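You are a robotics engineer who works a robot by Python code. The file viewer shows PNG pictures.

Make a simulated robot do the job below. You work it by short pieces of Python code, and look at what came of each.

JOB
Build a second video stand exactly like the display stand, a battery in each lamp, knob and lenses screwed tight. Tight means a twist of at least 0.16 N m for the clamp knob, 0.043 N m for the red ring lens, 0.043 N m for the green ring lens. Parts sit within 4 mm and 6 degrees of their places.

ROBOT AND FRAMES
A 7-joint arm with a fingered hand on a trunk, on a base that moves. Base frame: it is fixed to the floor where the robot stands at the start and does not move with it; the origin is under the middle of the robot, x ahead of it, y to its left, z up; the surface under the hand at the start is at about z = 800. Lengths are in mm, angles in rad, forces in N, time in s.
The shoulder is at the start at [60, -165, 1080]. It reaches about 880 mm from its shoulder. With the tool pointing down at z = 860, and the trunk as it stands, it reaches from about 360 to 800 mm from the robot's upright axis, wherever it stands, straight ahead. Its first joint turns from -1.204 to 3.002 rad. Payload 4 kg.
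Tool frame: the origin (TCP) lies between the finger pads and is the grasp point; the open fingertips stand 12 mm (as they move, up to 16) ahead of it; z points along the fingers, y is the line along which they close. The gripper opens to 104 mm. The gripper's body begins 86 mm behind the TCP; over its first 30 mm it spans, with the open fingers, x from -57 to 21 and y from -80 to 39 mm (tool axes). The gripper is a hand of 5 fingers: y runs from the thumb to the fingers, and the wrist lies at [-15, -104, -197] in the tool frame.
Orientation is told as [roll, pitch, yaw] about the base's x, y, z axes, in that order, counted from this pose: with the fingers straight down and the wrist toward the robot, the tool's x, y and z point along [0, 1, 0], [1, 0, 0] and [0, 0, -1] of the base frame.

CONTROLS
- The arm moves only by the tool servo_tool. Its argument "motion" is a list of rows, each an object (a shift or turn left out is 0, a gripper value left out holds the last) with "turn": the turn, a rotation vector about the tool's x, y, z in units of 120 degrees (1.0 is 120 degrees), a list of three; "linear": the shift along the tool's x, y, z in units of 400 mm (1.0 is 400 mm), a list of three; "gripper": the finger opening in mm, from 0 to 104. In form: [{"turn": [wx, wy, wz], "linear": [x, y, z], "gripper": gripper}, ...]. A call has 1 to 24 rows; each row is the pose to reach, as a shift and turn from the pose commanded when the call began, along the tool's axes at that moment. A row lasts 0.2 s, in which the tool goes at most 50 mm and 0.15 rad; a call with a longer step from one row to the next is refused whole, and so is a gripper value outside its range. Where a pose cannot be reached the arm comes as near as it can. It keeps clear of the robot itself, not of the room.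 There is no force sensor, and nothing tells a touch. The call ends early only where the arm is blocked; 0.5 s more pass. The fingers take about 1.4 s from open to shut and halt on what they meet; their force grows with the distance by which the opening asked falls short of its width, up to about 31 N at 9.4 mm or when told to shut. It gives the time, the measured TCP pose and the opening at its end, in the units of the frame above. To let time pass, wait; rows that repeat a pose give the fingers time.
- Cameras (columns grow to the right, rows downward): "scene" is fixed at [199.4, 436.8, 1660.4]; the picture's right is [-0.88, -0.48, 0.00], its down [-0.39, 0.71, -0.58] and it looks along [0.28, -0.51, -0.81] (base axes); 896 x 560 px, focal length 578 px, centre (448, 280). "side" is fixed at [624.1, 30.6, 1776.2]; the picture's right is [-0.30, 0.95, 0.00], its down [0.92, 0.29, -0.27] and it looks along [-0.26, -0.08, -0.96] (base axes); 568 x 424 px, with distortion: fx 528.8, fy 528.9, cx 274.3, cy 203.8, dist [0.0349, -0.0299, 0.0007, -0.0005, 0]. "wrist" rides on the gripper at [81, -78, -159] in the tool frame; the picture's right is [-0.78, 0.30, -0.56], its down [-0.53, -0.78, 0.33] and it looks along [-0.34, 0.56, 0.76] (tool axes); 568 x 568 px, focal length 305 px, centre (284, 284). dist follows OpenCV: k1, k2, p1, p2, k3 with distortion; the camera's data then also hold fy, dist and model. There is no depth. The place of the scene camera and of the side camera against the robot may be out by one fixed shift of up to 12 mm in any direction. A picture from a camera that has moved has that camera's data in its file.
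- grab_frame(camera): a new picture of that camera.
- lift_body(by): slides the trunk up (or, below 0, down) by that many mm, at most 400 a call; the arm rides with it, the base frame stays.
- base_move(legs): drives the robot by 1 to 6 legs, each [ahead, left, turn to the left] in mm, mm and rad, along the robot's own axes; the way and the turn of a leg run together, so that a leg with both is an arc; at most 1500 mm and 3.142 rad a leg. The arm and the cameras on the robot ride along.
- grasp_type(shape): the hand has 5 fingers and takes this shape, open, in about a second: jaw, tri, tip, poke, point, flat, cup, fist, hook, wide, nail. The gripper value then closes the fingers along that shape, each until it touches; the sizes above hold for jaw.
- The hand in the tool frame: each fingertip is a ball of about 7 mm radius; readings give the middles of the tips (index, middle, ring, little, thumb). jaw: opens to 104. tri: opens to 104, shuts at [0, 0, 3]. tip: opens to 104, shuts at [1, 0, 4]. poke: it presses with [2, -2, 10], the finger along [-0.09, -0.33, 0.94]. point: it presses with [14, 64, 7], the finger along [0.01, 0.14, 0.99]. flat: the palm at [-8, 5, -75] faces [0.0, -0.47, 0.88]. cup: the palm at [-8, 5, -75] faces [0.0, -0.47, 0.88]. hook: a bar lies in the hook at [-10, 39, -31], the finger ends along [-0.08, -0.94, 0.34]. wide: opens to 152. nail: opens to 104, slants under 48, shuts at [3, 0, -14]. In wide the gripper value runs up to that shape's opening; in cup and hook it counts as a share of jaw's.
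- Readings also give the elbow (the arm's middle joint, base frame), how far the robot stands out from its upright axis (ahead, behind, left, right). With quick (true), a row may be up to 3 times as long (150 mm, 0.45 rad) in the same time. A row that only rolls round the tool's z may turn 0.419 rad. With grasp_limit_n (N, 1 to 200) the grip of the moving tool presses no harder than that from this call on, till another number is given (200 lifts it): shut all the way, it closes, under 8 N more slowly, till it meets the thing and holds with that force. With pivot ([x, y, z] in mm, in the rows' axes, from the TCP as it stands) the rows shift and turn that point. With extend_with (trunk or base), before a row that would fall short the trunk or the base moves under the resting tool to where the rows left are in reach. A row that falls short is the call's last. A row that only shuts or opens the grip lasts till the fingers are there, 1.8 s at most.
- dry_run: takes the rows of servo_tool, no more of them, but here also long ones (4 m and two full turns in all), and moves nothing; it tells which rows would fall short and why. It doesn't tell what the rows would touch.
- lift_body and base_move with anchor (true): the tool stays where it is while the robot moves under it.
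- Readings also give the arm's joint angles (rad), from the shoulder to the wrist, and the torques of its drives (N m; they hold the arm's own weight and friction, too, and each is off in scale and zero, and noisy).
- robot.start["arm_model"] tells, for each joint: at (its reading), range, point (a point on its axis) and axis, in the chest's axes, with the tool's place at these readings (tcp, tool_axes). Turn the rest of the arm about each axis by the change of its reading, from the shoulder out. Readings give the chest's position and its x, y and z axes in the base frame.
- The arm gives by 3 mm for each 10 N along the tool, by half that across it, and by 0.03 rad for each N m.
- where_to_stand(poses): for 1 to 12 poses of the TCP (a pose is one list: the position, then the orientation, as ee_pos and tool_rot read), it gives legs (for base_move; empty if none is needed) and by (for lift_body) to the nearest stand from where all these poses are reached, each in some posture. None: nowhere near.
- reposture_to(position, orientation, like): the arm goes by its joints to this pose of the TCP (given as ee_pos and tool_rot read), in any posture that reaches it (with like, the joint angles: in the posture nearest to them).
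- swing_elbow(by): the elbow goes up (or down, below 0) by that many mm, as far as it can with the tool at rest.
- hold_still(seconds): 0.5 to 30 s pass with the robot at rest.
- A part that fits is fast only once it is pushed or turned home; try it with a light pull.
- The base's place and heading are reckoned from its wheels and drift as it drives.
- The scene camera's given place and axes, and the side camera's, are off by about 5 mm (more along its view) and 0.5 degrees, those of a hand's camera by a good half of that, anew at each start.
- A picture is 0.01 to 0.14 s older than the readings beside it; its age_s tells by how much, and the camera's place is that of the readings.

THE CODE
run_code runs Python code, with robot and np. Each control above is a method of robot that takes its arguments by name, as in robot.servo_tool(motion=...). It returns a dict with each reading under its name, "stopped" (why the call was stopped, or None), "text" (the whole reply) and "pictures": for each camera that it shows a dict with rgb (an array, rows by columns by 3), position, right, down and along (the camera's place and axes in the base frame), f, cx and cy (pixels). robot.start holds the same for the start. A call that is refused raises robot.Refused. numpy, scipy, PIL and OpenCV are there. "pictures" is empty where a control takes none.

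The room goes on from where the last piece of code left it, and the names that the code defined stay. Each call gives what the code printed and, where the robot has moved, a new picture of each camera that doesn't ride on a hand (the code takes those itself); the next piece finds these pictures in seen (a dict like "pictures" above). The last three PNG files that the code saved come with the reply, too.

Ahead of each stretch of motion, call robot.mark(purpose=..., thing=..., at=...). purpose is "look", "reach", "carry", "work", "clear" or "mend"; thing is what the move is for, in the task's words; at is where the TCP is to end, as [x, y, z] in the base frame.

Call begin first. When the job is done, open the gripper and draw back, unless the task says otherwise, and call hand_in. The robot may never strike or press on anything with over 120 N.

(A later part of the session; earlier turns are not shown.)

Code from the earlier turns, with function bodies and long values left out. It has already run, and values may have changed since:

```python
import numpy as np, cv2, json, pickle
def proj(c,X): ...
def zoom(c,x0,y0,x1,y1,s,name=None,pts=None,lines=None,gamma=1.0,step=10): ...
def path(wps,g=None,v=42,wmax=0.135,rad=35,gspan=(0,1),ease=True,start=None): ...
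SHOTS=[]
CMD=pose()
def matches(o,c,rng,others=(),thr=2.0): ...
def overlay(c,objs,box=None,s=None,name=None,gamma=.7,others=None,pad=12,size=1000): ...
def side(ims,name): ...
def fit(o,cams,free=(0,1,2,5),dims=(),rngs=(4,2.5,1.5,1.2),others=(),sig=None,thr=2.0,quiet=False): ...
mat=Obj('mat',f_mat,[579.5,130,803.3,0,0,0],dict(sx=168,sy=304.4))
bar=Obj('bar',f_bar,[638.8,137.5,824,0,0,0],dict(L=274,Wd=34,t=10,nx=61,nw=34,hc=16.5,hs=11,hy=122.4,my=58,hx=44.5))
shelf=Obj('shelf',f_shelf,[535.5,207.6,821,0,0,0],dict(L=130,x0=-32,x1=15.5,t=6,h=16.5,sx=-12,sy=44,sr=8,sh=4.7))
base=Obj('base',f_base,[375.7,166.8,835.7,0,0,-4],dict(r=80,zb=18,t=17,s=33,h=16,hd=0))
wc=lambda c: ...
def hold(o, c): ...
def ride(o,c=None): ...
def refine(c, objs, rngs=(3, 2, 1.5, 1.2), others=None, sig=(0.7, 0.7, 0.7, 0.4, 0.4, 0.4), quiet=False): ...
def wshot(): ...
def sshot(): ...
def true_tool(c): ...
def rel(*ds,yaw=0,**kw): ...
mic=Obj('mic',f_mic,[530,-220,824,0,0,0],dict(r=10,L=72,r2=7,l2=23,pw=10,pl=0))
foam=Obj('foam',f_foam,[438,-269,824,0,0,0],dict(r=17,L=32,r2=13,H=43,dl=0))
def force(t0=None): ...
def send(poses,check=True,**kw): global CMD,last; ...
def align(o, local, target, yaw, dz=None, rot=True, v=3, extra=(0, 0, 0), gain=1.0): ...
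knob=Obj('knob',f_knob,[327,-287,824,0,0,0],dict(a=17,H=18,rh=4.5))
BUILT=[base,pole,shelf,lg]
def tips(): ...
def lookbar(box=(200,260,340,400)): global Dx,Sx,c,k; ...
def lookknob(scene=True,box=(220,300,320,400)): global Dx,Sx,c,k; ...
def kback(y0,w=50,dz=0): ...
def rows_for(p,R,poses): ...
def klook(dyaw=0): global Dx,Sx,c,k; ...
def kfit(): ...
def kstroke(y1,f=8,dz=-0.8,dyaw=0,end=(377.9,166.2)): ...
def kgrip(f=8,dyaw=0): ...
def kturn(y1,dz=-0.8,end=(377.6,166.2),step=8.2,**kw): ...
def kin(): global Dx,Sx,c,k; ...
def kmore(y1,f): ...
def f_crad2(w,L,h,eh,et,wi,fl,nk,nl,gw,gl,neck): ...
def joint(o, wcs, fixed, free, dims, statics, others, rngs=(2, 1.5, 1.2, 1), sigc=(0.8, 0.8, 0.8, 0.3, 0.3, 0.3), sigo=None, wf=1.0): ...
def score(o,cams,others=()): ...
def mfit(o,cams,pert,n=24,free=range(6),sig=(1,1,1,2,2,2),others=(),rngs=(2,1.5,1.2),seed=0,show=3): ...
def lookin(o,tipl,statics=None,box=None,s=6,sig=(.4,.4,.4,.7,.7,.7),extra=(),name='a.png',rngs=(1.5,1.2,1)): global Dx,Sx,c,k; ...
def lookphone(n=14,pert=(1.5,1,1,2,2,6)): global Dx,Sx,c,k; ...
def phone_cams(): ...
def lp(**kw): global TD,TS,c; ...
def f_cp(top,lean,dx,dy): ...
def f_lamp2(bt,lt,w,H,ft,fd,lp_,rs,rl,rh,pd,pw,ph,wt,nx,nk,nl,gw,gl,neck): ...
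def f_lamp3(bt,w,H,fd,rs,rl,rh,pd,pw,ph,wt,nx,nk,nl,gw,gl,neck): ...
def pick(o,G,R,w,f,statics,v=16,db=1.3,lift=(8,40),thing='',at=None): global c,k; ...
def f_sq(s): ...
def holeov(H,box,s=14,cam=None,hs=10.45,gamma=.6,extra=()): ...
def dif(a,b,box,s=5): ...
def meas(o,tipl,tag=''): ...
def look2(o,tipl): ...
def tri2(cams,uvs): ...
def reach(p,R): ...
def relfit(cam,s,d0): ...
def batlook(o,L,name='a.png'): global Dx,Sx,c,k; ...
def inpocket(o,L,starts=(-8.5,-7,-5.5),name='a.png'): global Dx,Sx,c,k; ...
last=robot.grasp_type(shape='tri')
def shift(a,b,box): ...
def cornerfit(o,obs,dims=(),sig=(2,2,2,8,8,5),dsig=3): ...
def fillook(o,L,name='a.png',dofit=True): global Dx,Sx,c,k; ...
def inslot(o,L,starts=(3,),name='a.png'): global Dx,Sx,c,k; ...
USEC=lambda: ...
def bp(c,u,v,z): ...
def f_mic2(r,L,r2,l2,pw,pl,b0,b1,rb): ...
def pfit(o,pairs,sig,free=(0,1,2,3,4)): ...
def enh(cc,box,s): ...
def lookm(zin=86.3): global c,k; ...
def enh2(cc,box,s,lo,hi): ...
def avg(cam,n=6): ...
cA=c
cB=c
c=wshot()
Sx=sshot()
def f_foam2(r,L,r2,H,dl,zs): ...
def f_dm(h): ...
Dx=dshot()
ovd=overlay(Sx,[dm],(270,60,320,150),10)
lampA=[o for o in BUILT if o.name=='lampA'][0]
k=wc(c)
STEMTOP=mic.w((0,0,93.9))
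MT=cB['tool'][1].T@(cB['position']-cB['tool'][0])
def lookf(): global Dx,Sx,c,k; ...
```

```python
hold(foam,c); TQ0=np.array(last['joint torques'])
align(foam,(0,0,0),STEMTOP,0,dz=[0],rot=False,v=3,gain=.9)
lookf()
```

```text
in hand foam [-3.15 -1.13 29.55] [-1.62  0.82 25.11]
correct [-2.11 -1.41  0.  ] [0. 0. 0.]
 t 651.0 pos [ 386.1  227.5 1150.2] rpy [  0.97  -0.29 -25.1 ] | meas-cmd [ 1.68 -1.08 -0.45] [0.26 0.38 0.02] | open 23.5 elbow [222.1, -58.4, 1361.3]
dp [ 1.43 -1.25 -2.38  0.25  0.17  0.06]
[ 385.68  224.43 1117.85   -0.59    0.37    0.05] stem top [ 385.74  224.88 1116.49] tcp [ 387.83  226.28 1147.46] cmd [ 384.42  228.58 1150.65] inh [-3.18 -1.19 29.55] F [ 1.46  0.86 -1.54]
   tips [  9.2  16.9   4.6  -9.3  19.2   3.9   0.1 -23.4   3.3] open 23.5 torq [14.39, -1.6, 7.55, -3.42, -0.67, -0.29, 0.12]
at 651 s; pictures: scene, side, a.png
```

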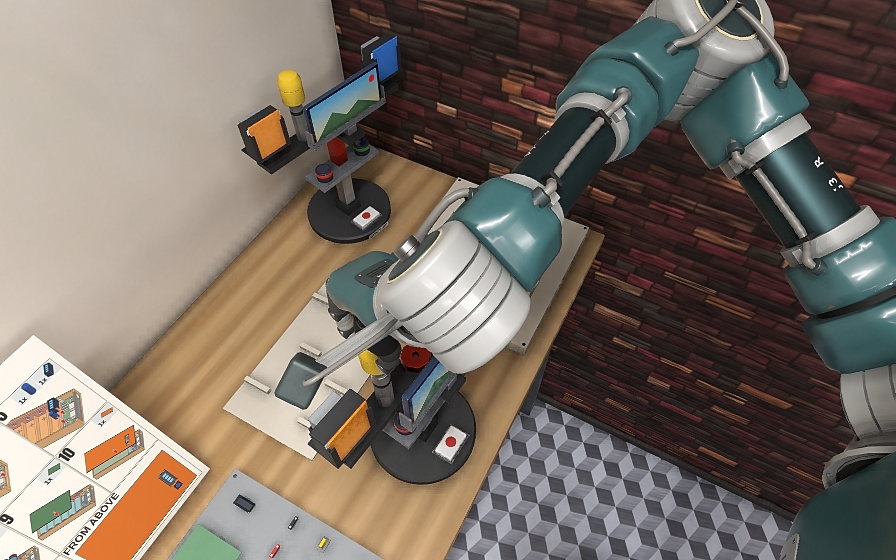

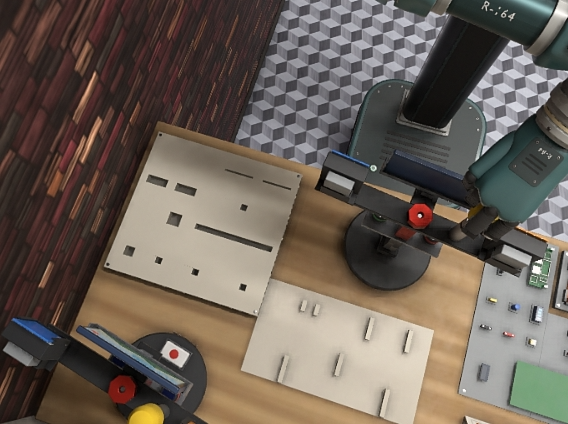

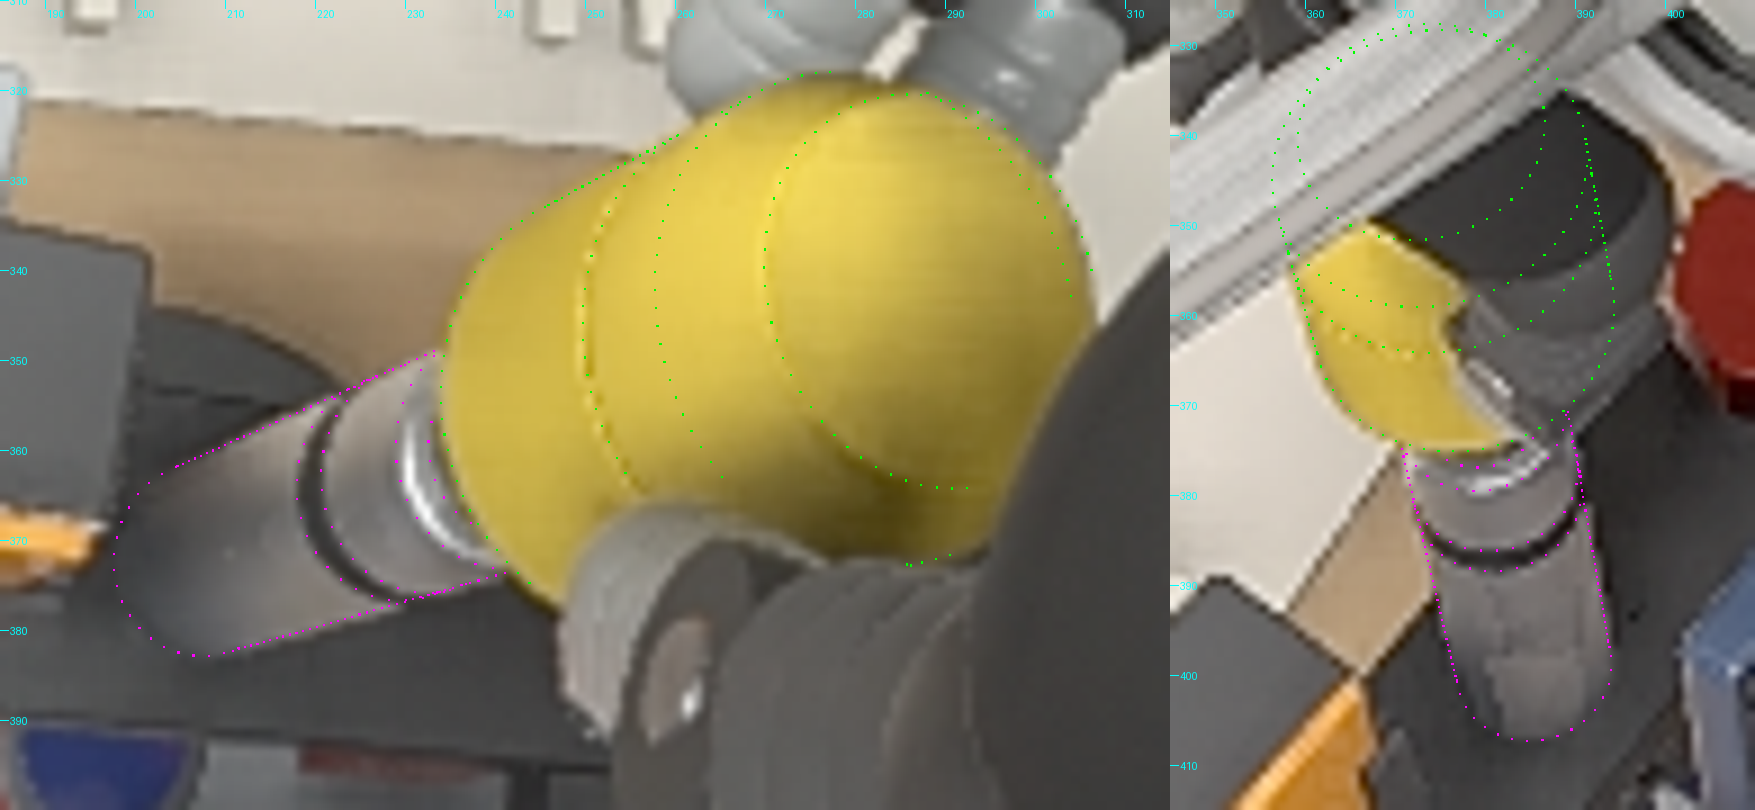

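```python
hold(foam,c)
rel((0,0.2,-7),v=2.5)
lookf()
```

```text
in hand foam [-3.18 -1.19 29.55] [-1.61  0.89 25.11]
 t 651.9 pos [ 386.3  227.6 1144.9] rpy [  0.97  -0.17 -25.1 ] | meas-cmd [ 1.88 -1.18  1.25] [0.31 0.48 0.02] | open 23.3 elbow [223.7, -56.4, 1354.3]
dp [ 1.52 -1.85 -2.43  0.23  0.13  0.11]
[ 385.8   224.64 1112.41   -0.07    0.68    0.09] stem top [ 385.74  224.88 1116.49] tcp [ 388.33  226.37 1142.03] cmd [ 384.42  228.78 1143.65] inh [-3.21 -1.55 29.56] F [ 1.43  1.18 -0.58]
   tips [  9.2  16.9   4.6 -10.6  19.3   3.7   0.1 -23.4   3.3] open 23.3 torq [13.96, -1.41, 7.16, -3.11, -0.78, -0.2, 0.21]
at 652 s; pictures: scene, side, a.png
```

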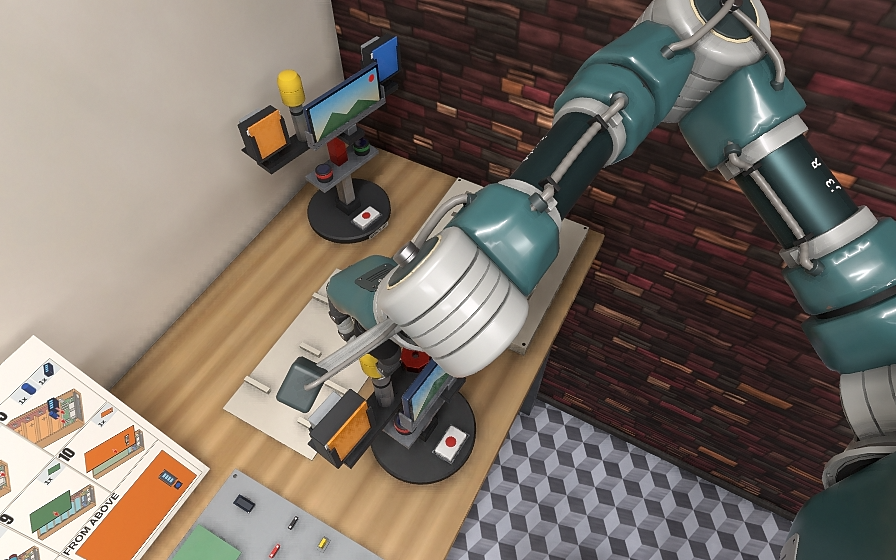

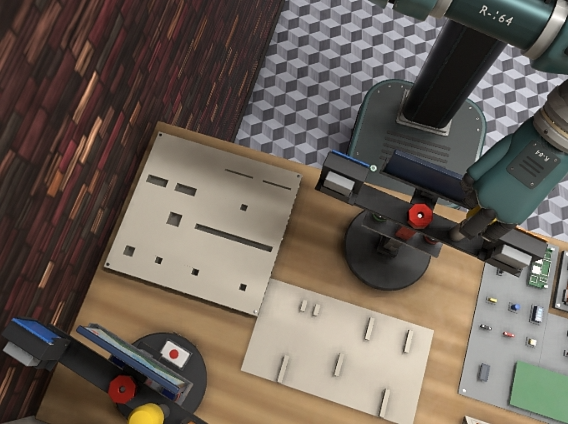

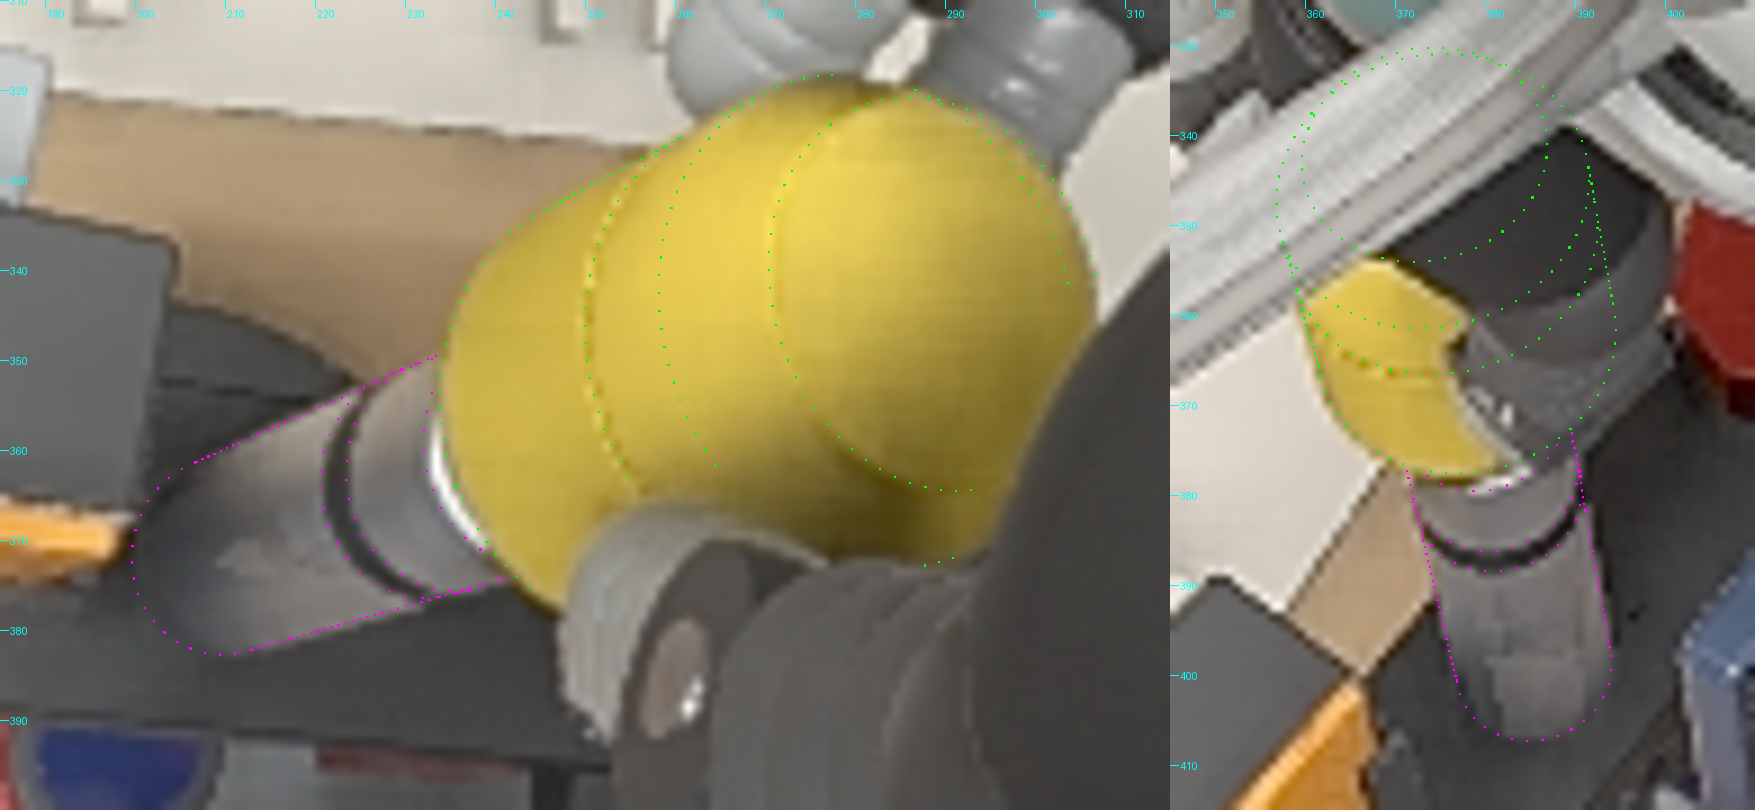

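```python
hold(foam,c)
robot.mark(purpose='work',thing='foam cap',at=[388.3,226.4,1123.7])
rel((0,0,-20),v=4)
lookf()
```

```text
in hand foam [-3.21 -1.55 29.56] [-1.08  1.14 25.1 ]
 t 653.5 pos [ 387.8  229.2 1124.2] rpy [  0.97  -0.29 -25.1 ] | meas-cmd [3.38 0.42 0.55] [0.26 0.38 0.02] | open 23.2 elbow [229.9, -55.7, 1344.0]
dp [ 0.52 -2.41 -0.91  0.41 -0.02 -0.01]
[ 385.96  223.9  1094.25   -0.3     0.05   -0.02] stem top [ 385.74  224.88 1116.49] tcp [ 388.18  226.3  1123.88] cmd [ 384.42  228.78 1123.65] inh [-3.82 -1.04 29.55] F [0.87 0.35 1.95]
   tips [  9.5  15.6   4.6 -10.6  19.3   3.7  -0.7 -22.3   2.7] open 23.2 torq [12.72, -1.72, 6.7, -3.02, -0.51, -0.01, 0.11]
at 654 s; pictures: scene, side, a.png
```

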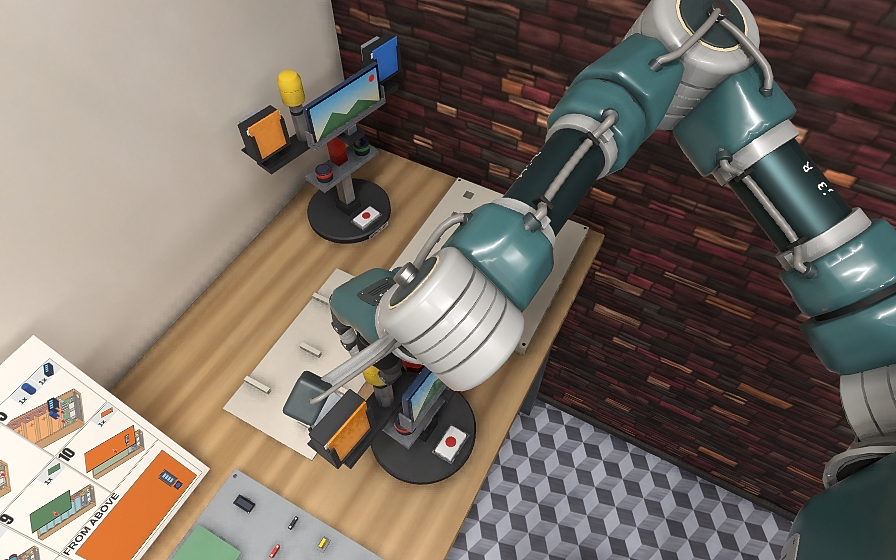

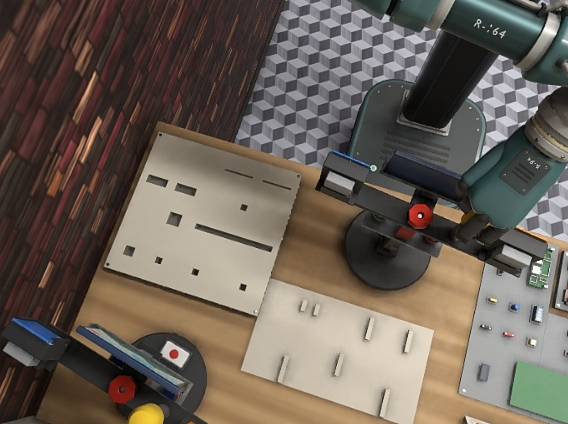

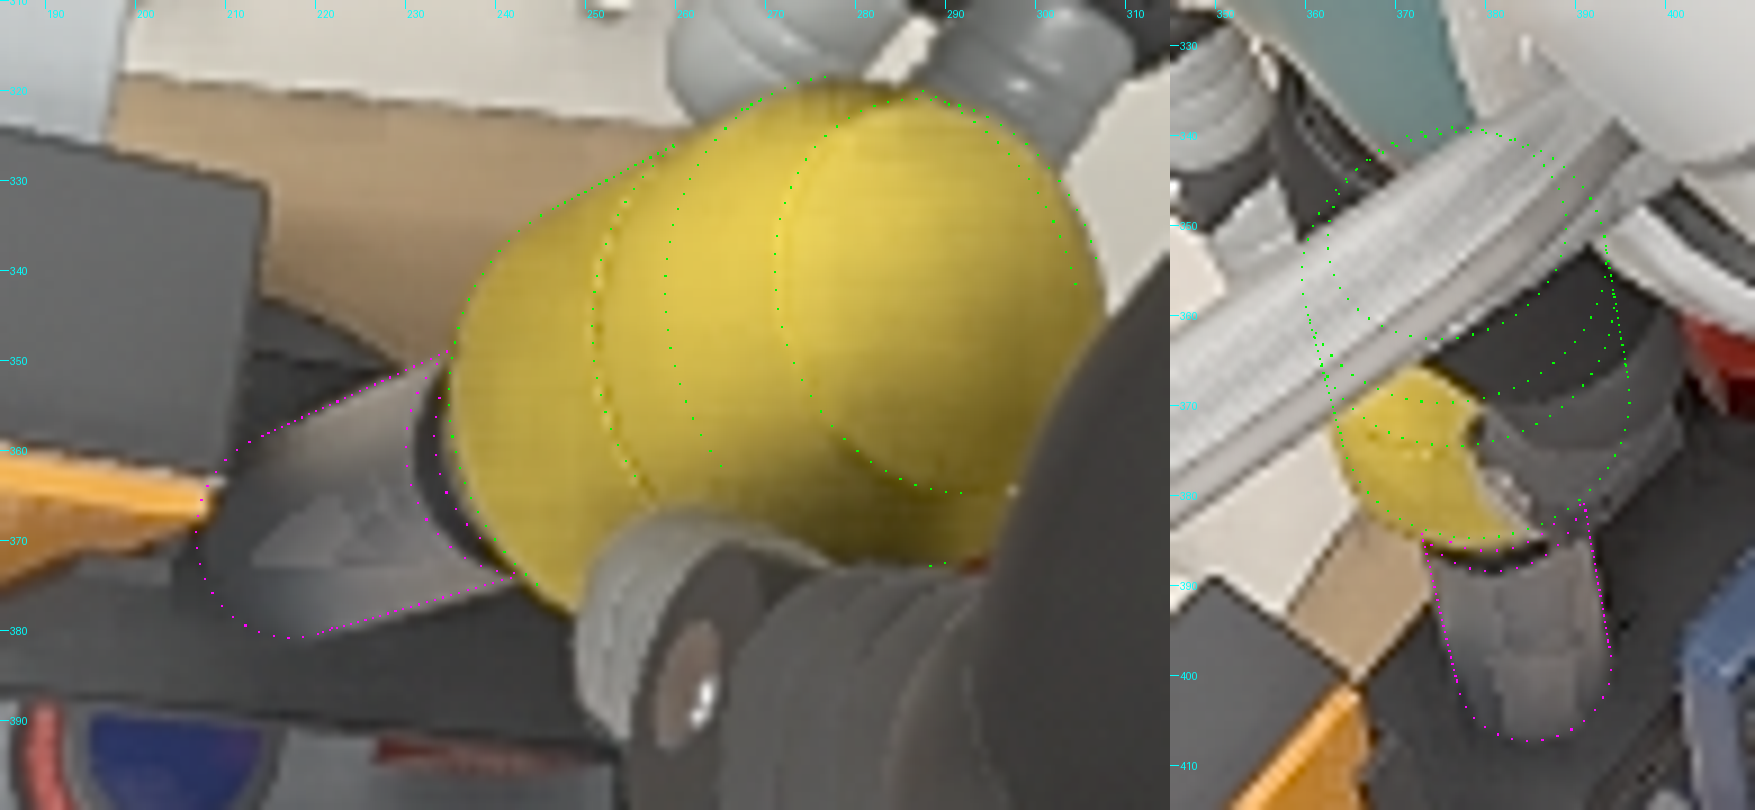

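```python
hold(foam,c); kA=k; SA=Sx; zA=last['ee_pos'][2]
rel((0,0,-7),v=2.5)
lookf(); print('dz',last['ee_pos'][2]-zA)
side([zoom(kA,195,310,315,395,6,gamma=.7),zoom(k,195,310,315,395,6,gamma=.7),zoom(Sx,355,355,405,415,8,gamma=.7)],'a.png')
```

```text
in hand foam [-3.82 -1.04 29.55] [-1.47  0.72 25.11]
 t 654.5 pos [ 386.6  227.8 1123.3] rpy [  1.2   -0.63 -25.21] | meas-cmd [ 2.18 -0.98  6.65] [ 0.33 -0.03 -0.09] | open 23.7 elbow [229.7, -59.1, 1344.4]
dp [ 1.03 -0.64 -1.23  0.56  0.04 -0.01]
[ 385.97  223.56 1092.83    0.31    0.27   -0.08] stem top [ 385.74  224.88 1116.49] tcp [ 388.18  226.61 1122.45] cmd [ 384.42  228.78 1116.65] inh [-4.55 -0.9  29.5 ] F [ 0.12 -1.36 12.92]
   tips [  9.5  15.6   4.6  -9.3  19.4   2.3  -0.7 -22.3   2.7] open 23.7 torq [8.34, -3.25, 3.04, -1.91, 0.52, 0.46, 0.05]
dz -0.900000000000091
at 654 s; pictures: scene, side, a.png
```

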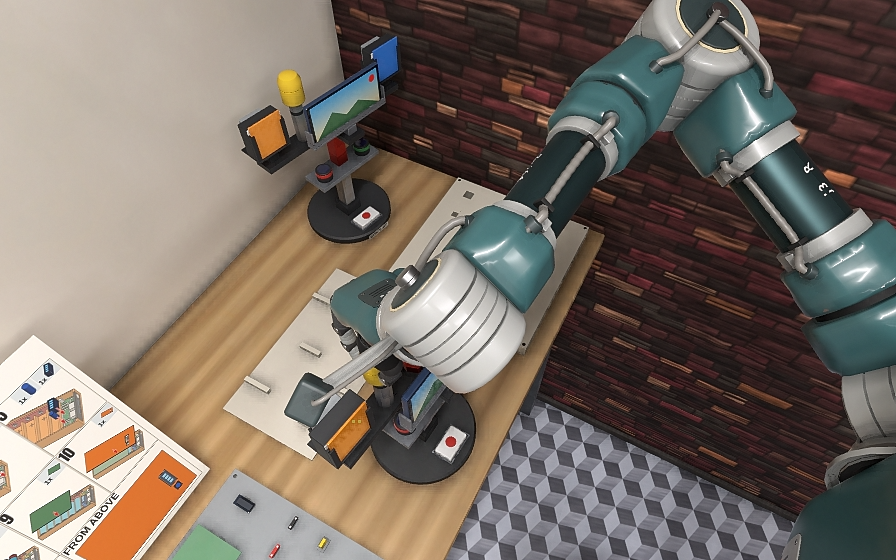

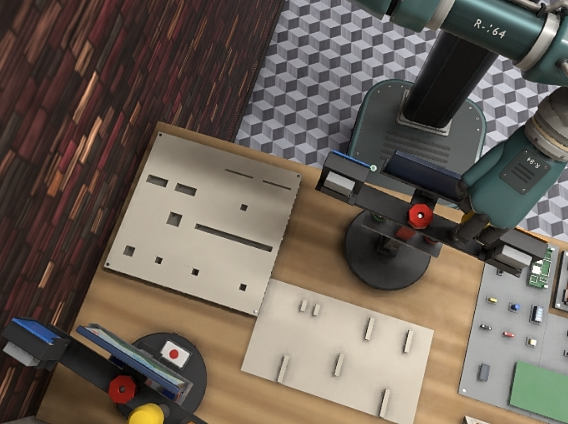

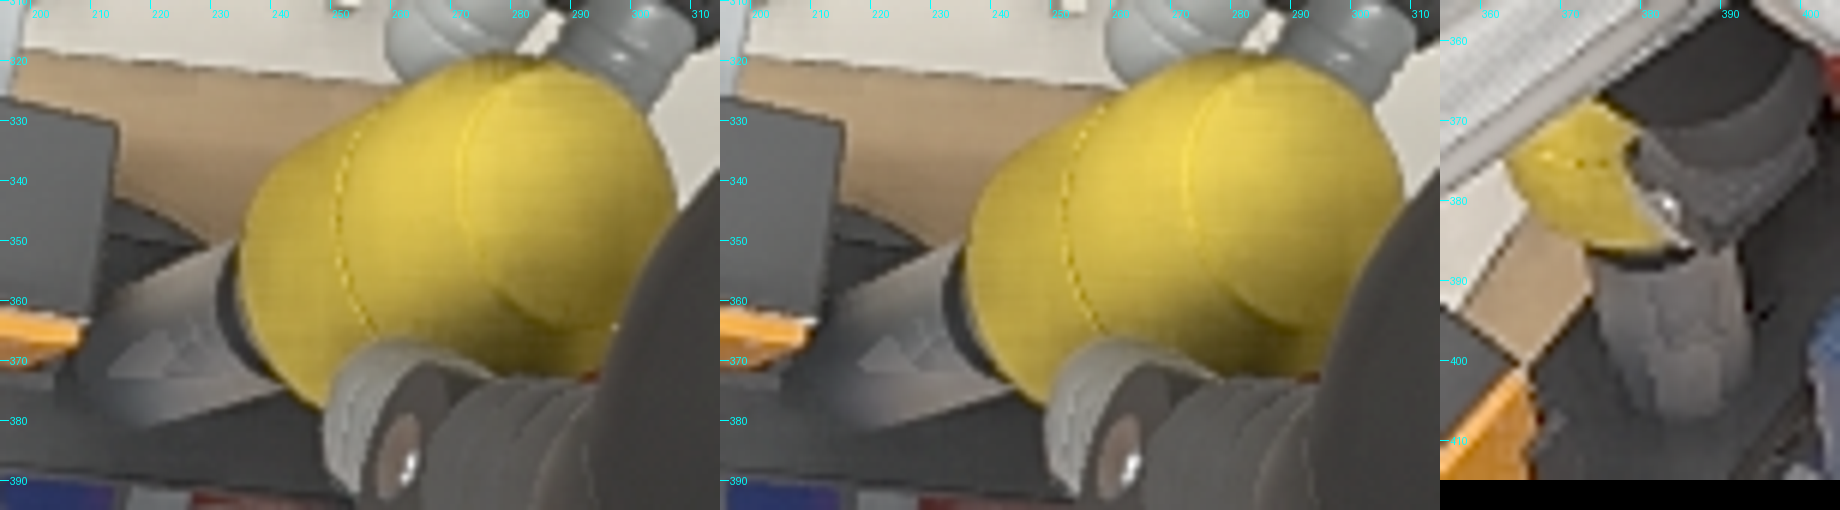

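```python
hold(foam,c)
rel((0,0,1125.6-CMD[0][2]),v=3)
lookf(); print('dz',last['ee_pos'][2]-zA)
side([zoom(kA,195,310,315,395,6,gamma=.7),zoom(k,195,310,315,395,6,gamma=.7),zoom(Sx,355,355,405,415,8,gamma=.7)],'a.png')
```

```text
in hand foam [-4.55 -0.9  29.5 ] [-1.03  1.31 25.1 ]
 t 655.6 pos [ 387.3  228.4 1125.8] rpy [  0.92  -0.17 -25.15] | meas-cmd [ 2.88 -0.38  0.2 ] [ 0.26  0.51 -0.04] | open 23.1 elbow [229.1, -55.6, 1352.1]
dp [ 0.65 -1.35 -2.21  0.29  0.22 -0.01]
[ 385.73  223.93 1093.97    0.23    0.13    0.  ] stem top [ 385.74  224.88 1116.49] tcp [ 388.06  226.6  1123.55] cmd [ 384.42  228.78 1125.6 ] inh [-3.96 -0.93 29.51] F [ 3.49  0.84 -3.65]
   tips [  9.   17.2   4.7  -9.7  19.8   3.6  -0.7 -22.3   2.7] open 23.1 torq [15.11, -1.62, 8.16, -2.77, -0.78, -0.22, 0.21]
dz 1.599999999999909
at 656 s; pictures: scene, side, a.png
```

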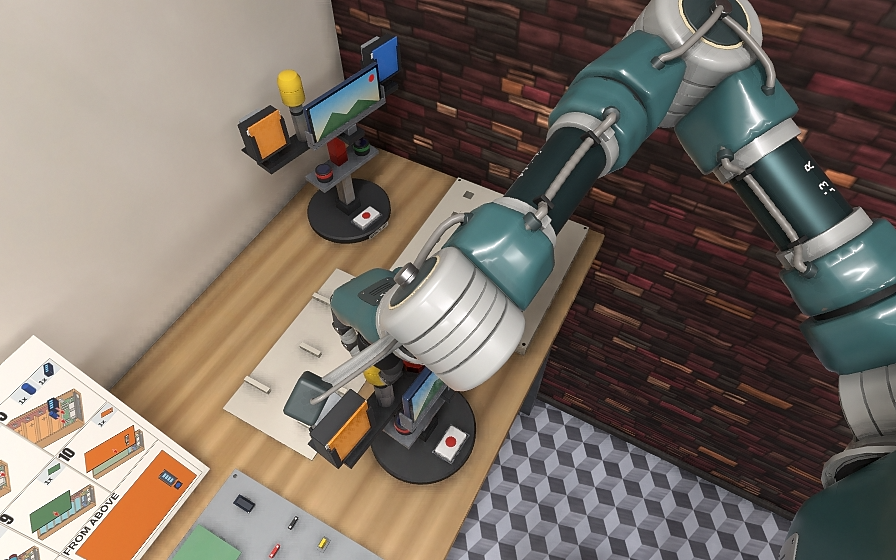

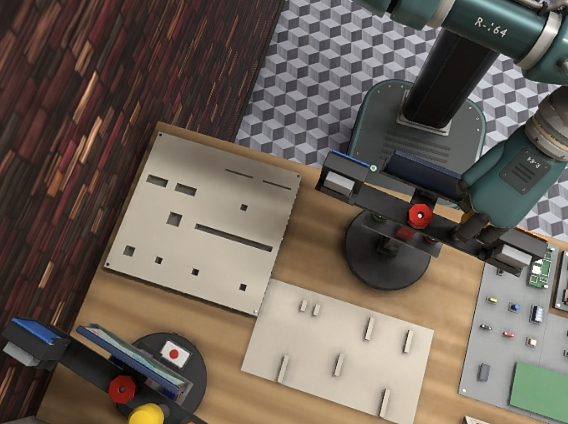

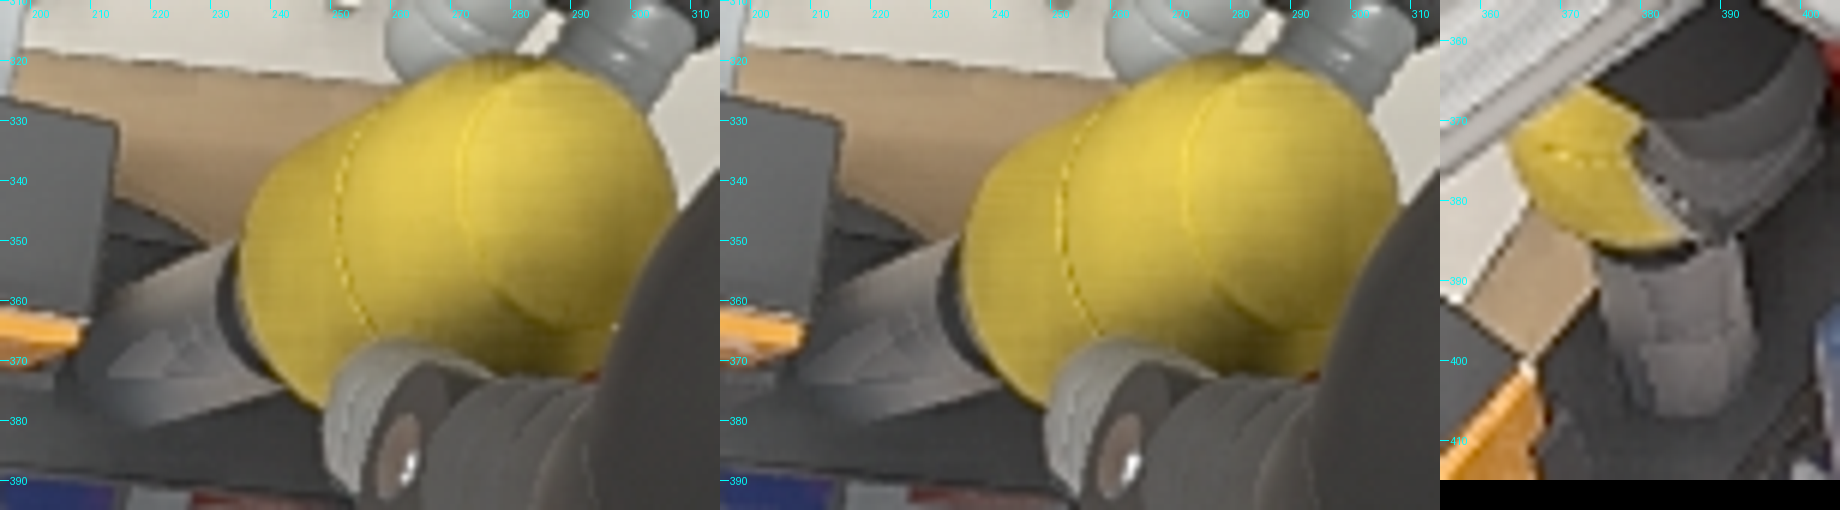

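```python
hold(foam,c); kP=k
rel((0,0,1.4),v=3)
lookf(); print('dz',last['ee_pos'][2]-zA)
side([zoom(kP,195,310,315,395,6,gamma=.7),zoom(k,195,310,315,395,6,gamma=.7),zoom(Sx,355,355,405,415,8,gamma=.7)],'a.png')
```

```text
in hand foam [-3.96 -0.93 29.51] [-0.78  0.52 25.11]
 t 656.2 pos [ 386.4  228.7 1127.7] rpy [  1.03  -0.23 -25.15] | meas-cmd [ 1.98 -0.08  0.7 ] [ 0.34  0.41 -0.04] | open 23.1 elbow [227.2, -52.9, 1350.5]
dp [ 1.75 -1.55 -1.74  0.28  0.11  0.  ]
[ 385.71  224.24 1096.17   -0.11    0.04   -0.01] stem top [ 385.74  224.88 1116.49] tcp [ 387.81  227.08 1125.76] cmd [ 384.42  228.78 1127.  ] inh [-4.09 -0.71 29.51] F [ 1.49 -1.46 -1.63]
   tips [  9.   17.2   4.7  -9.7  19.8   3.6  -0.7 -22.3   2.7] open 23.1 torq [14.46, -2.62, 8.01, -3.33, -0.61, 0.04, 0.16]
dz 3.5
at 656 s; pictures: scene, side, a.png
```

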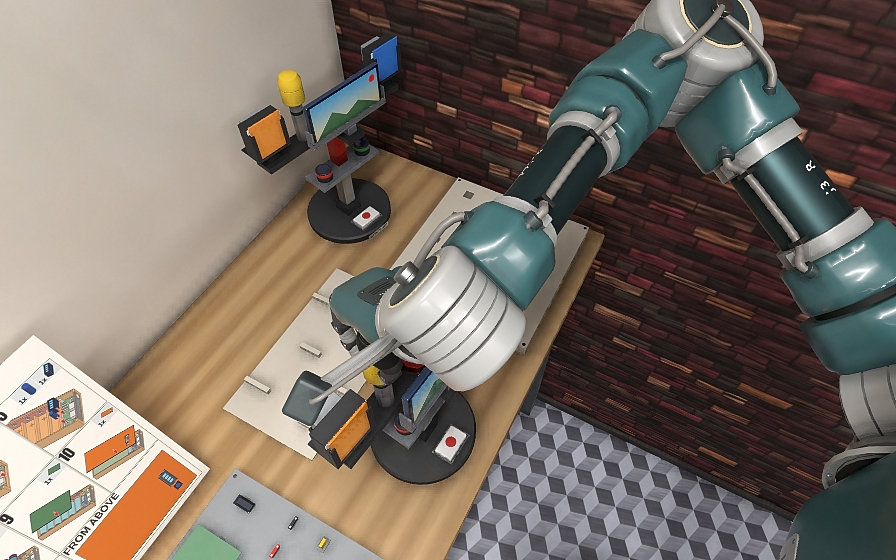

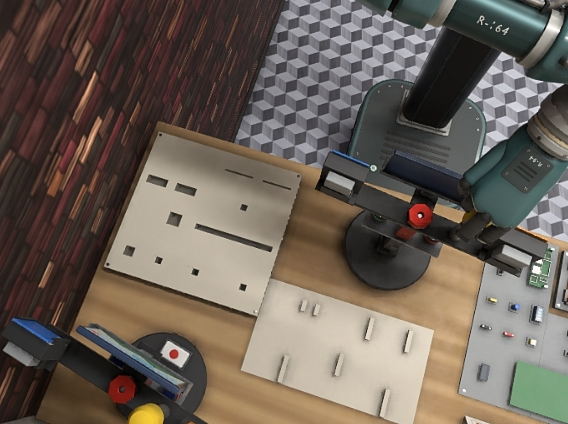

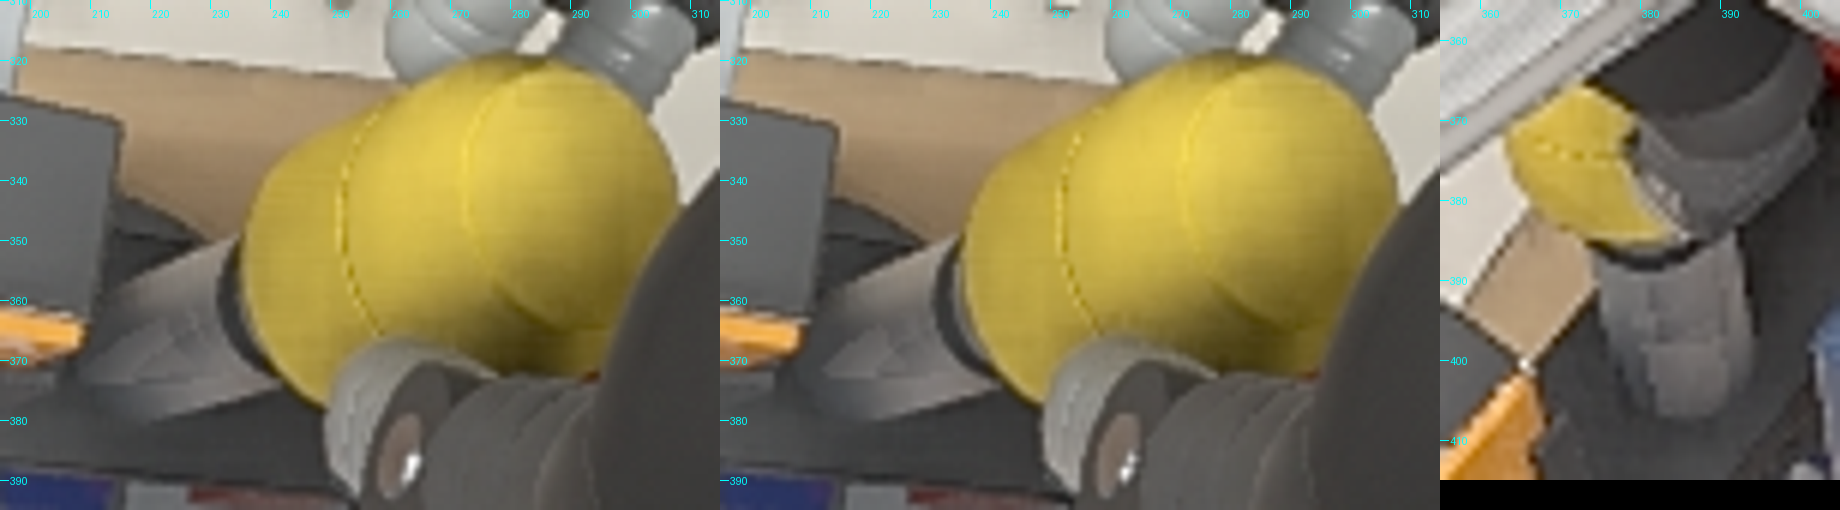

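```python
from scipy.ndimage import map_coordinates
ws_=[s for s in SHOTS if s['cam']=='wrist'][-6:]
def gap_(cc):
    kk=wc(cc); a=np.array(proj(kk,mic.w((0,0,40)))).ravel(); b=np.array(proj(kk,mic.w((0,0,80)))).ravel(); e=(b-a)/np.linalg.norm(b-a); nrm=np.array([-e[1],e[0]])
    ts=np.arange(-14,8,.05); out=[]
    for o_ in (-4,-2,0,2,4):
        P_=a[None]+ts[:,None]*e+o_*nrm
        im=cc['rgb'].astype(float); pr=np.array([map_coordinates(im[...,j],[P_[:,1]-.5,P_[:,0]-.5],order=3) for j in range(3)])
        yl=pr[0]-pr[2]; iy=np.argmax(yl>0.5*yl.max()); g=pr.mean(0)[:iy]; im_=g.argmin(); hi=g[max(0,im_-80):im_].max(); ib=im_-np.argmax(g[:im_][::-1]>(hi+g[im_])/2)
        out.append(ts[iy]-ts[ib])
    return np.mean(out),np.std(out)
for cc in ws_: print(cc['id'],np.round(cc['cmd'][0][2],1),np.round(true_tool(cc)[0][2],1),np.round(gap_(cc),2))
```

```text
Traceback (most recent call last):
  File "code308", line 12, in <module>
    for cc in ws_: print(cc['id'],np.round(cc['cmd'][0][2],1),np.round(true_tool(cc)[0][2],1),np.round(gap_(cc),2))
                                                                                                       ~~~~^^^^
  File "code308", line 9, in gap_
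    yl=pr[0]-pr[2]; iy=np.argmax(yl>0.5*yl.max()); g=pr.mean(0)[:iy]; im_=g.argmin(); hi=g[max(0,im_-80):im_].max(); ib=im_-np.argmax(g[:im_][::-1]>(hi+g[im_])/2)
                                                                                         ~~~~~~~~~~~~~~~~~~~~~~~~^^
ValueError: zero-size array to reduction operation maximum which has no identity
at 656 s; pictures: none, as the robot has not moved
```

```python
def gap_(cc):
    a=np.array([224.,366.]); e=np.array([.93,-.37]); e/=np.linalg.norm(e); nrm=np.array([-e[1],e[0]])
    ts=np.arange(0,24,.05); out=[]
    im=cc['rgb'].astype(float)
    for o_ in (-4,-2,0,2,4):
        P_=a[None]+ts[:,None]*e+o_*nrm
        pr=np.array([map_coordinates(im[...,j],[P_[:,1]-.5,P_[:,0]-.5],order=3) for j in range(3)])
        yl=pr[0]-pr[2]; iy=np.argmax(yl>0.5*yl.max()); g=pr[2][:iy-10]; im_=60+g[60:].argmin(); hi=g[max(0,im_-70):im_].max(); ib=im_-np.argmax(g[:im_][::-1]>(hi+g[im_])/2)
        out.append(ts[iy]-ts[ib])
    return np.mean(out),np.std(out)
for cc in ws_[-4:]: print(cc['id'],np.round(cc['cmd'][0][2],1),np.round(true_tool(cc)[0][2],1),np.round(gap_(cc),2))
kk=wc(ws_[-1]); print(np.linalg.norm(np.array(proj(kk,mic.w((0,0,72))))-np.array(proj(kk,mic.w((0,0,73))))),'px/mm')
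```

```text
682 1123.7 1123.9 [4.8  0.23]
684 1116.7 1122.5 [4.89 0.23]
686 1125.6 1123.6 [5.01 0.22]
688 1127.0 1125.8 [5.83 0.12]
0.710864687054331 px/mm
at 656 s; pictures: none, as the robot has not moved
```

```python
hold(foam,c)
robot.mark(purpose='mend',thing='foam cap',at=[388.0,226.4,1147.5])
ps=path([(np.array([CMD[0][0],CMD[0][1],1150.6]),CMD[1])],v=8)
send([(q[0],q[1],0) for q in ps],grasp_limit_n=14); TQ0=np.array(last['joint torques'])
lookf()
```

```text
in hand foam [-4.09 -0.71 29.51] [-1.2   0.59 25.11]
dp [ 1.97 -0.81 -3.62  0.22  0.15  0.1 ]
[ 387.2   225.22 1119.37    1.22   -0.1     0.07] stem top [ 385.74  224.88 1116.49] tcp [ 389.07  227.12 1148.95] cmd [ 384.42  228.78 1150.6 ] inh [-3.1  -0.9  29.53] F [-0. -0. -0.]
   tips [  9.3  15.8   5.5  -9.   18.9   3.6  -0.1 -23.7   2.2] open 22.9 torq [13.85, -1.08, 7.27, -3.16, -0.76, -0.29, 0.18]
at 658 s; pictures: scene, side, a.png
```

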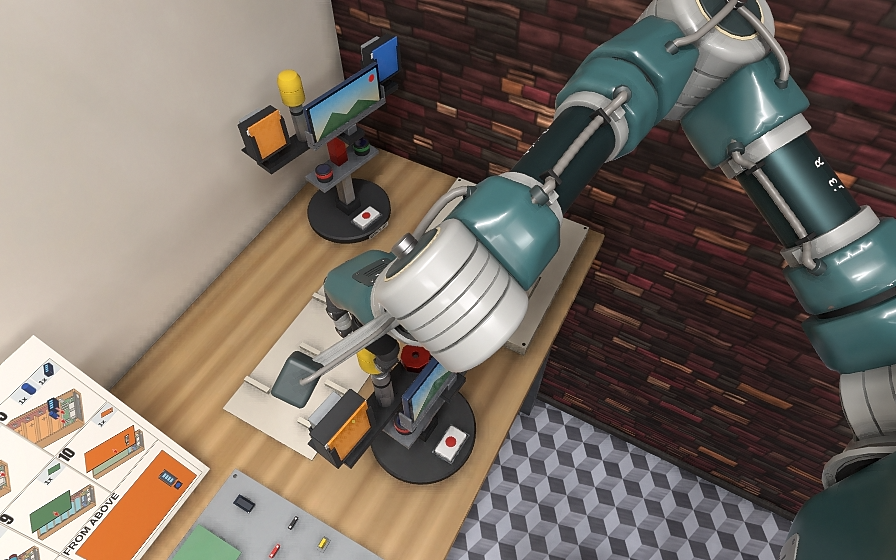

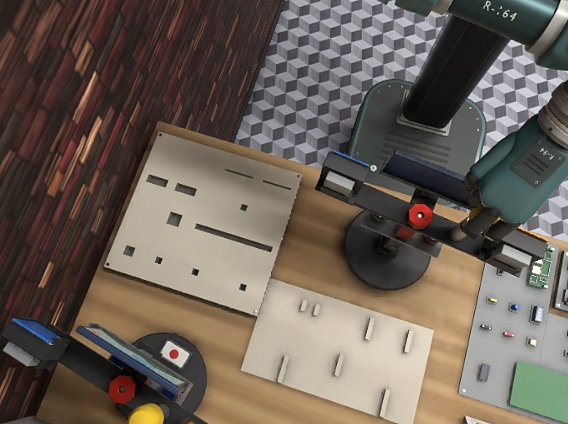

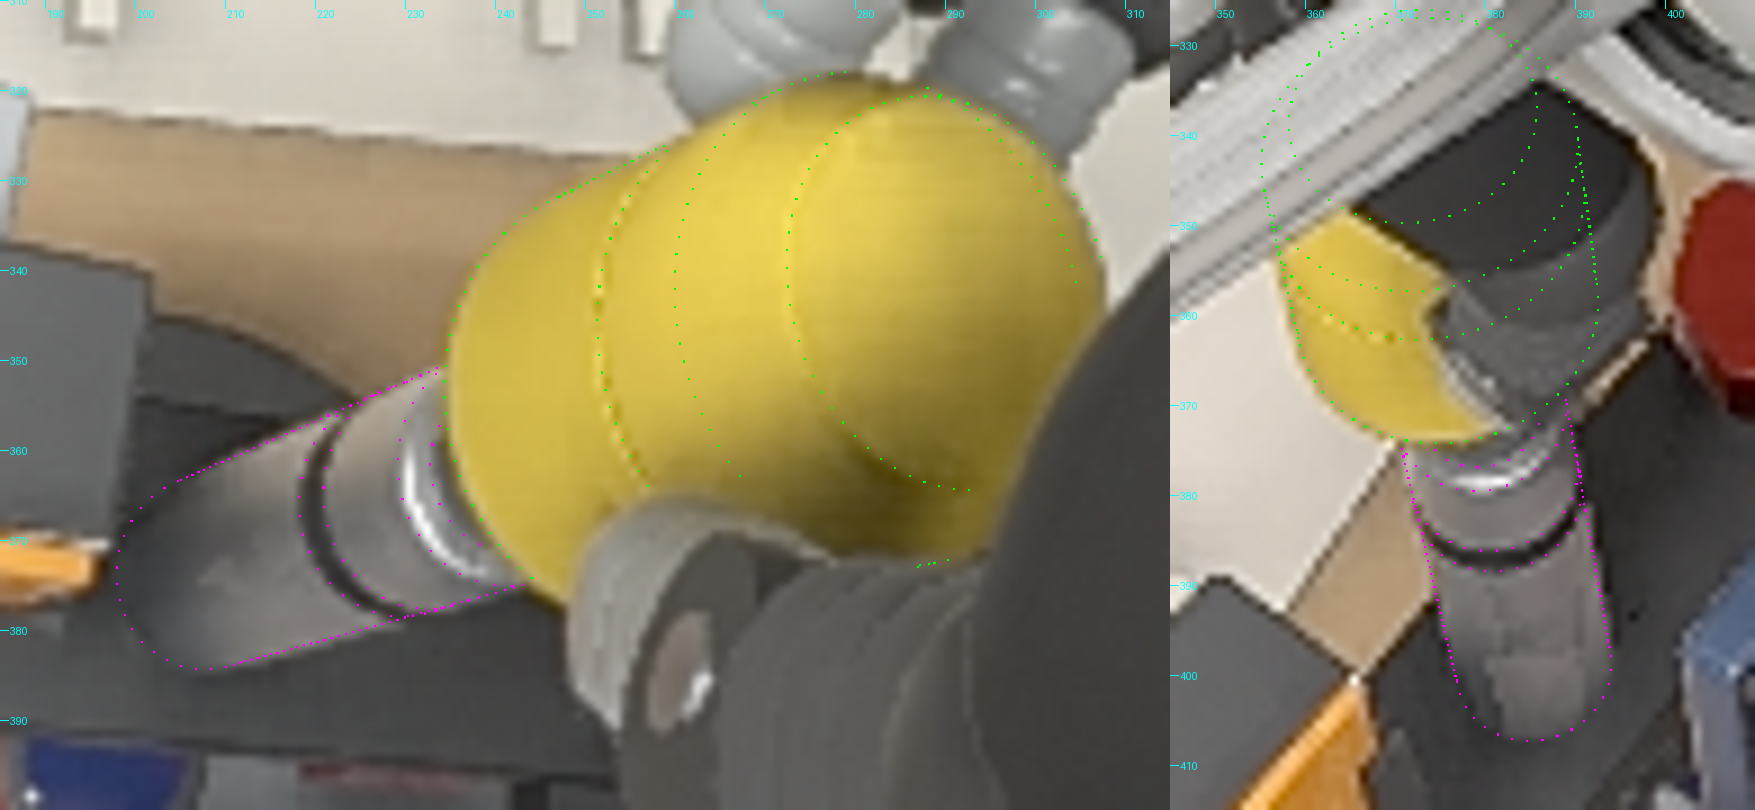

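```python
hold(foam,c)
robot.mark(purpose='mend',thing='foam cap',at=[388.0,226.4,1123.5])
align(foam,(0,0,0),STEMTOP,0,dz=[-1,-5,-10],rot=False,v=3)
F_=force(); dz_=last['ee_pos'][2]-CMD[0][2]; print(F_,dz_)
if F_[2]<4.5 and dz_<3:
    rel((0,0,1112.5-CMD[0][2]),v=4)
lookf(); print(gap_(c))
```

```text
in hand foam [-3.1  -0.9  29.53] [ 0.21  0.4  25.11]
correct [-1.46 -0.33  0.  ] [0. 0. 0.]
 t 659.0 pos [ 385.1  227.1 1140.7] rpy [  1.03  -0.23 -25.27] | meas-cmd [ 2.14 -1.35  0.1 ] [ 0.34  0.41 -0.15] | open 22.9 elbow [221.3, -55.6, 1354.3]
[ 0.99 -2.76  1.88] 0.10000000000013642
 t 661.1 pos [ 385.6  227.8 1118.2] rpy [  1.43  -0.8  -25.15] | meas-cmd [ 2.64 -0.65  5.7 ] [ 0.46 -0.28 -0.03] | open 24.9 elbow [230.7, -56.3, 1346.4]
dp [ 1.93 -0.9  -0.74  0.38  0.26 -0.05]
[ 385.32  224.84 1088.4     0.77    0.02   -0.1 ] stem top [ 385.74  224.88 1116.49] tcp [ 387.64  227.05 1118.02] cmd [ 382.96  228.45 1112.5 ] inh [-3.84 -1.36 29.51] F [ 3.25 -0.51 15.91]
   tips [  9.   15.1   4.   -9.4  19.7   1.9  -0.3 -21.6   1.5] open 24.9 torq [6.87, -2.83, 1.79, -0.47, 1.75, 0.06, -0.06]
(np.float64(5.409999999999999), np.float64(0.3367491648096555))
at 661 s; pictures: scene, side, a.png
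```

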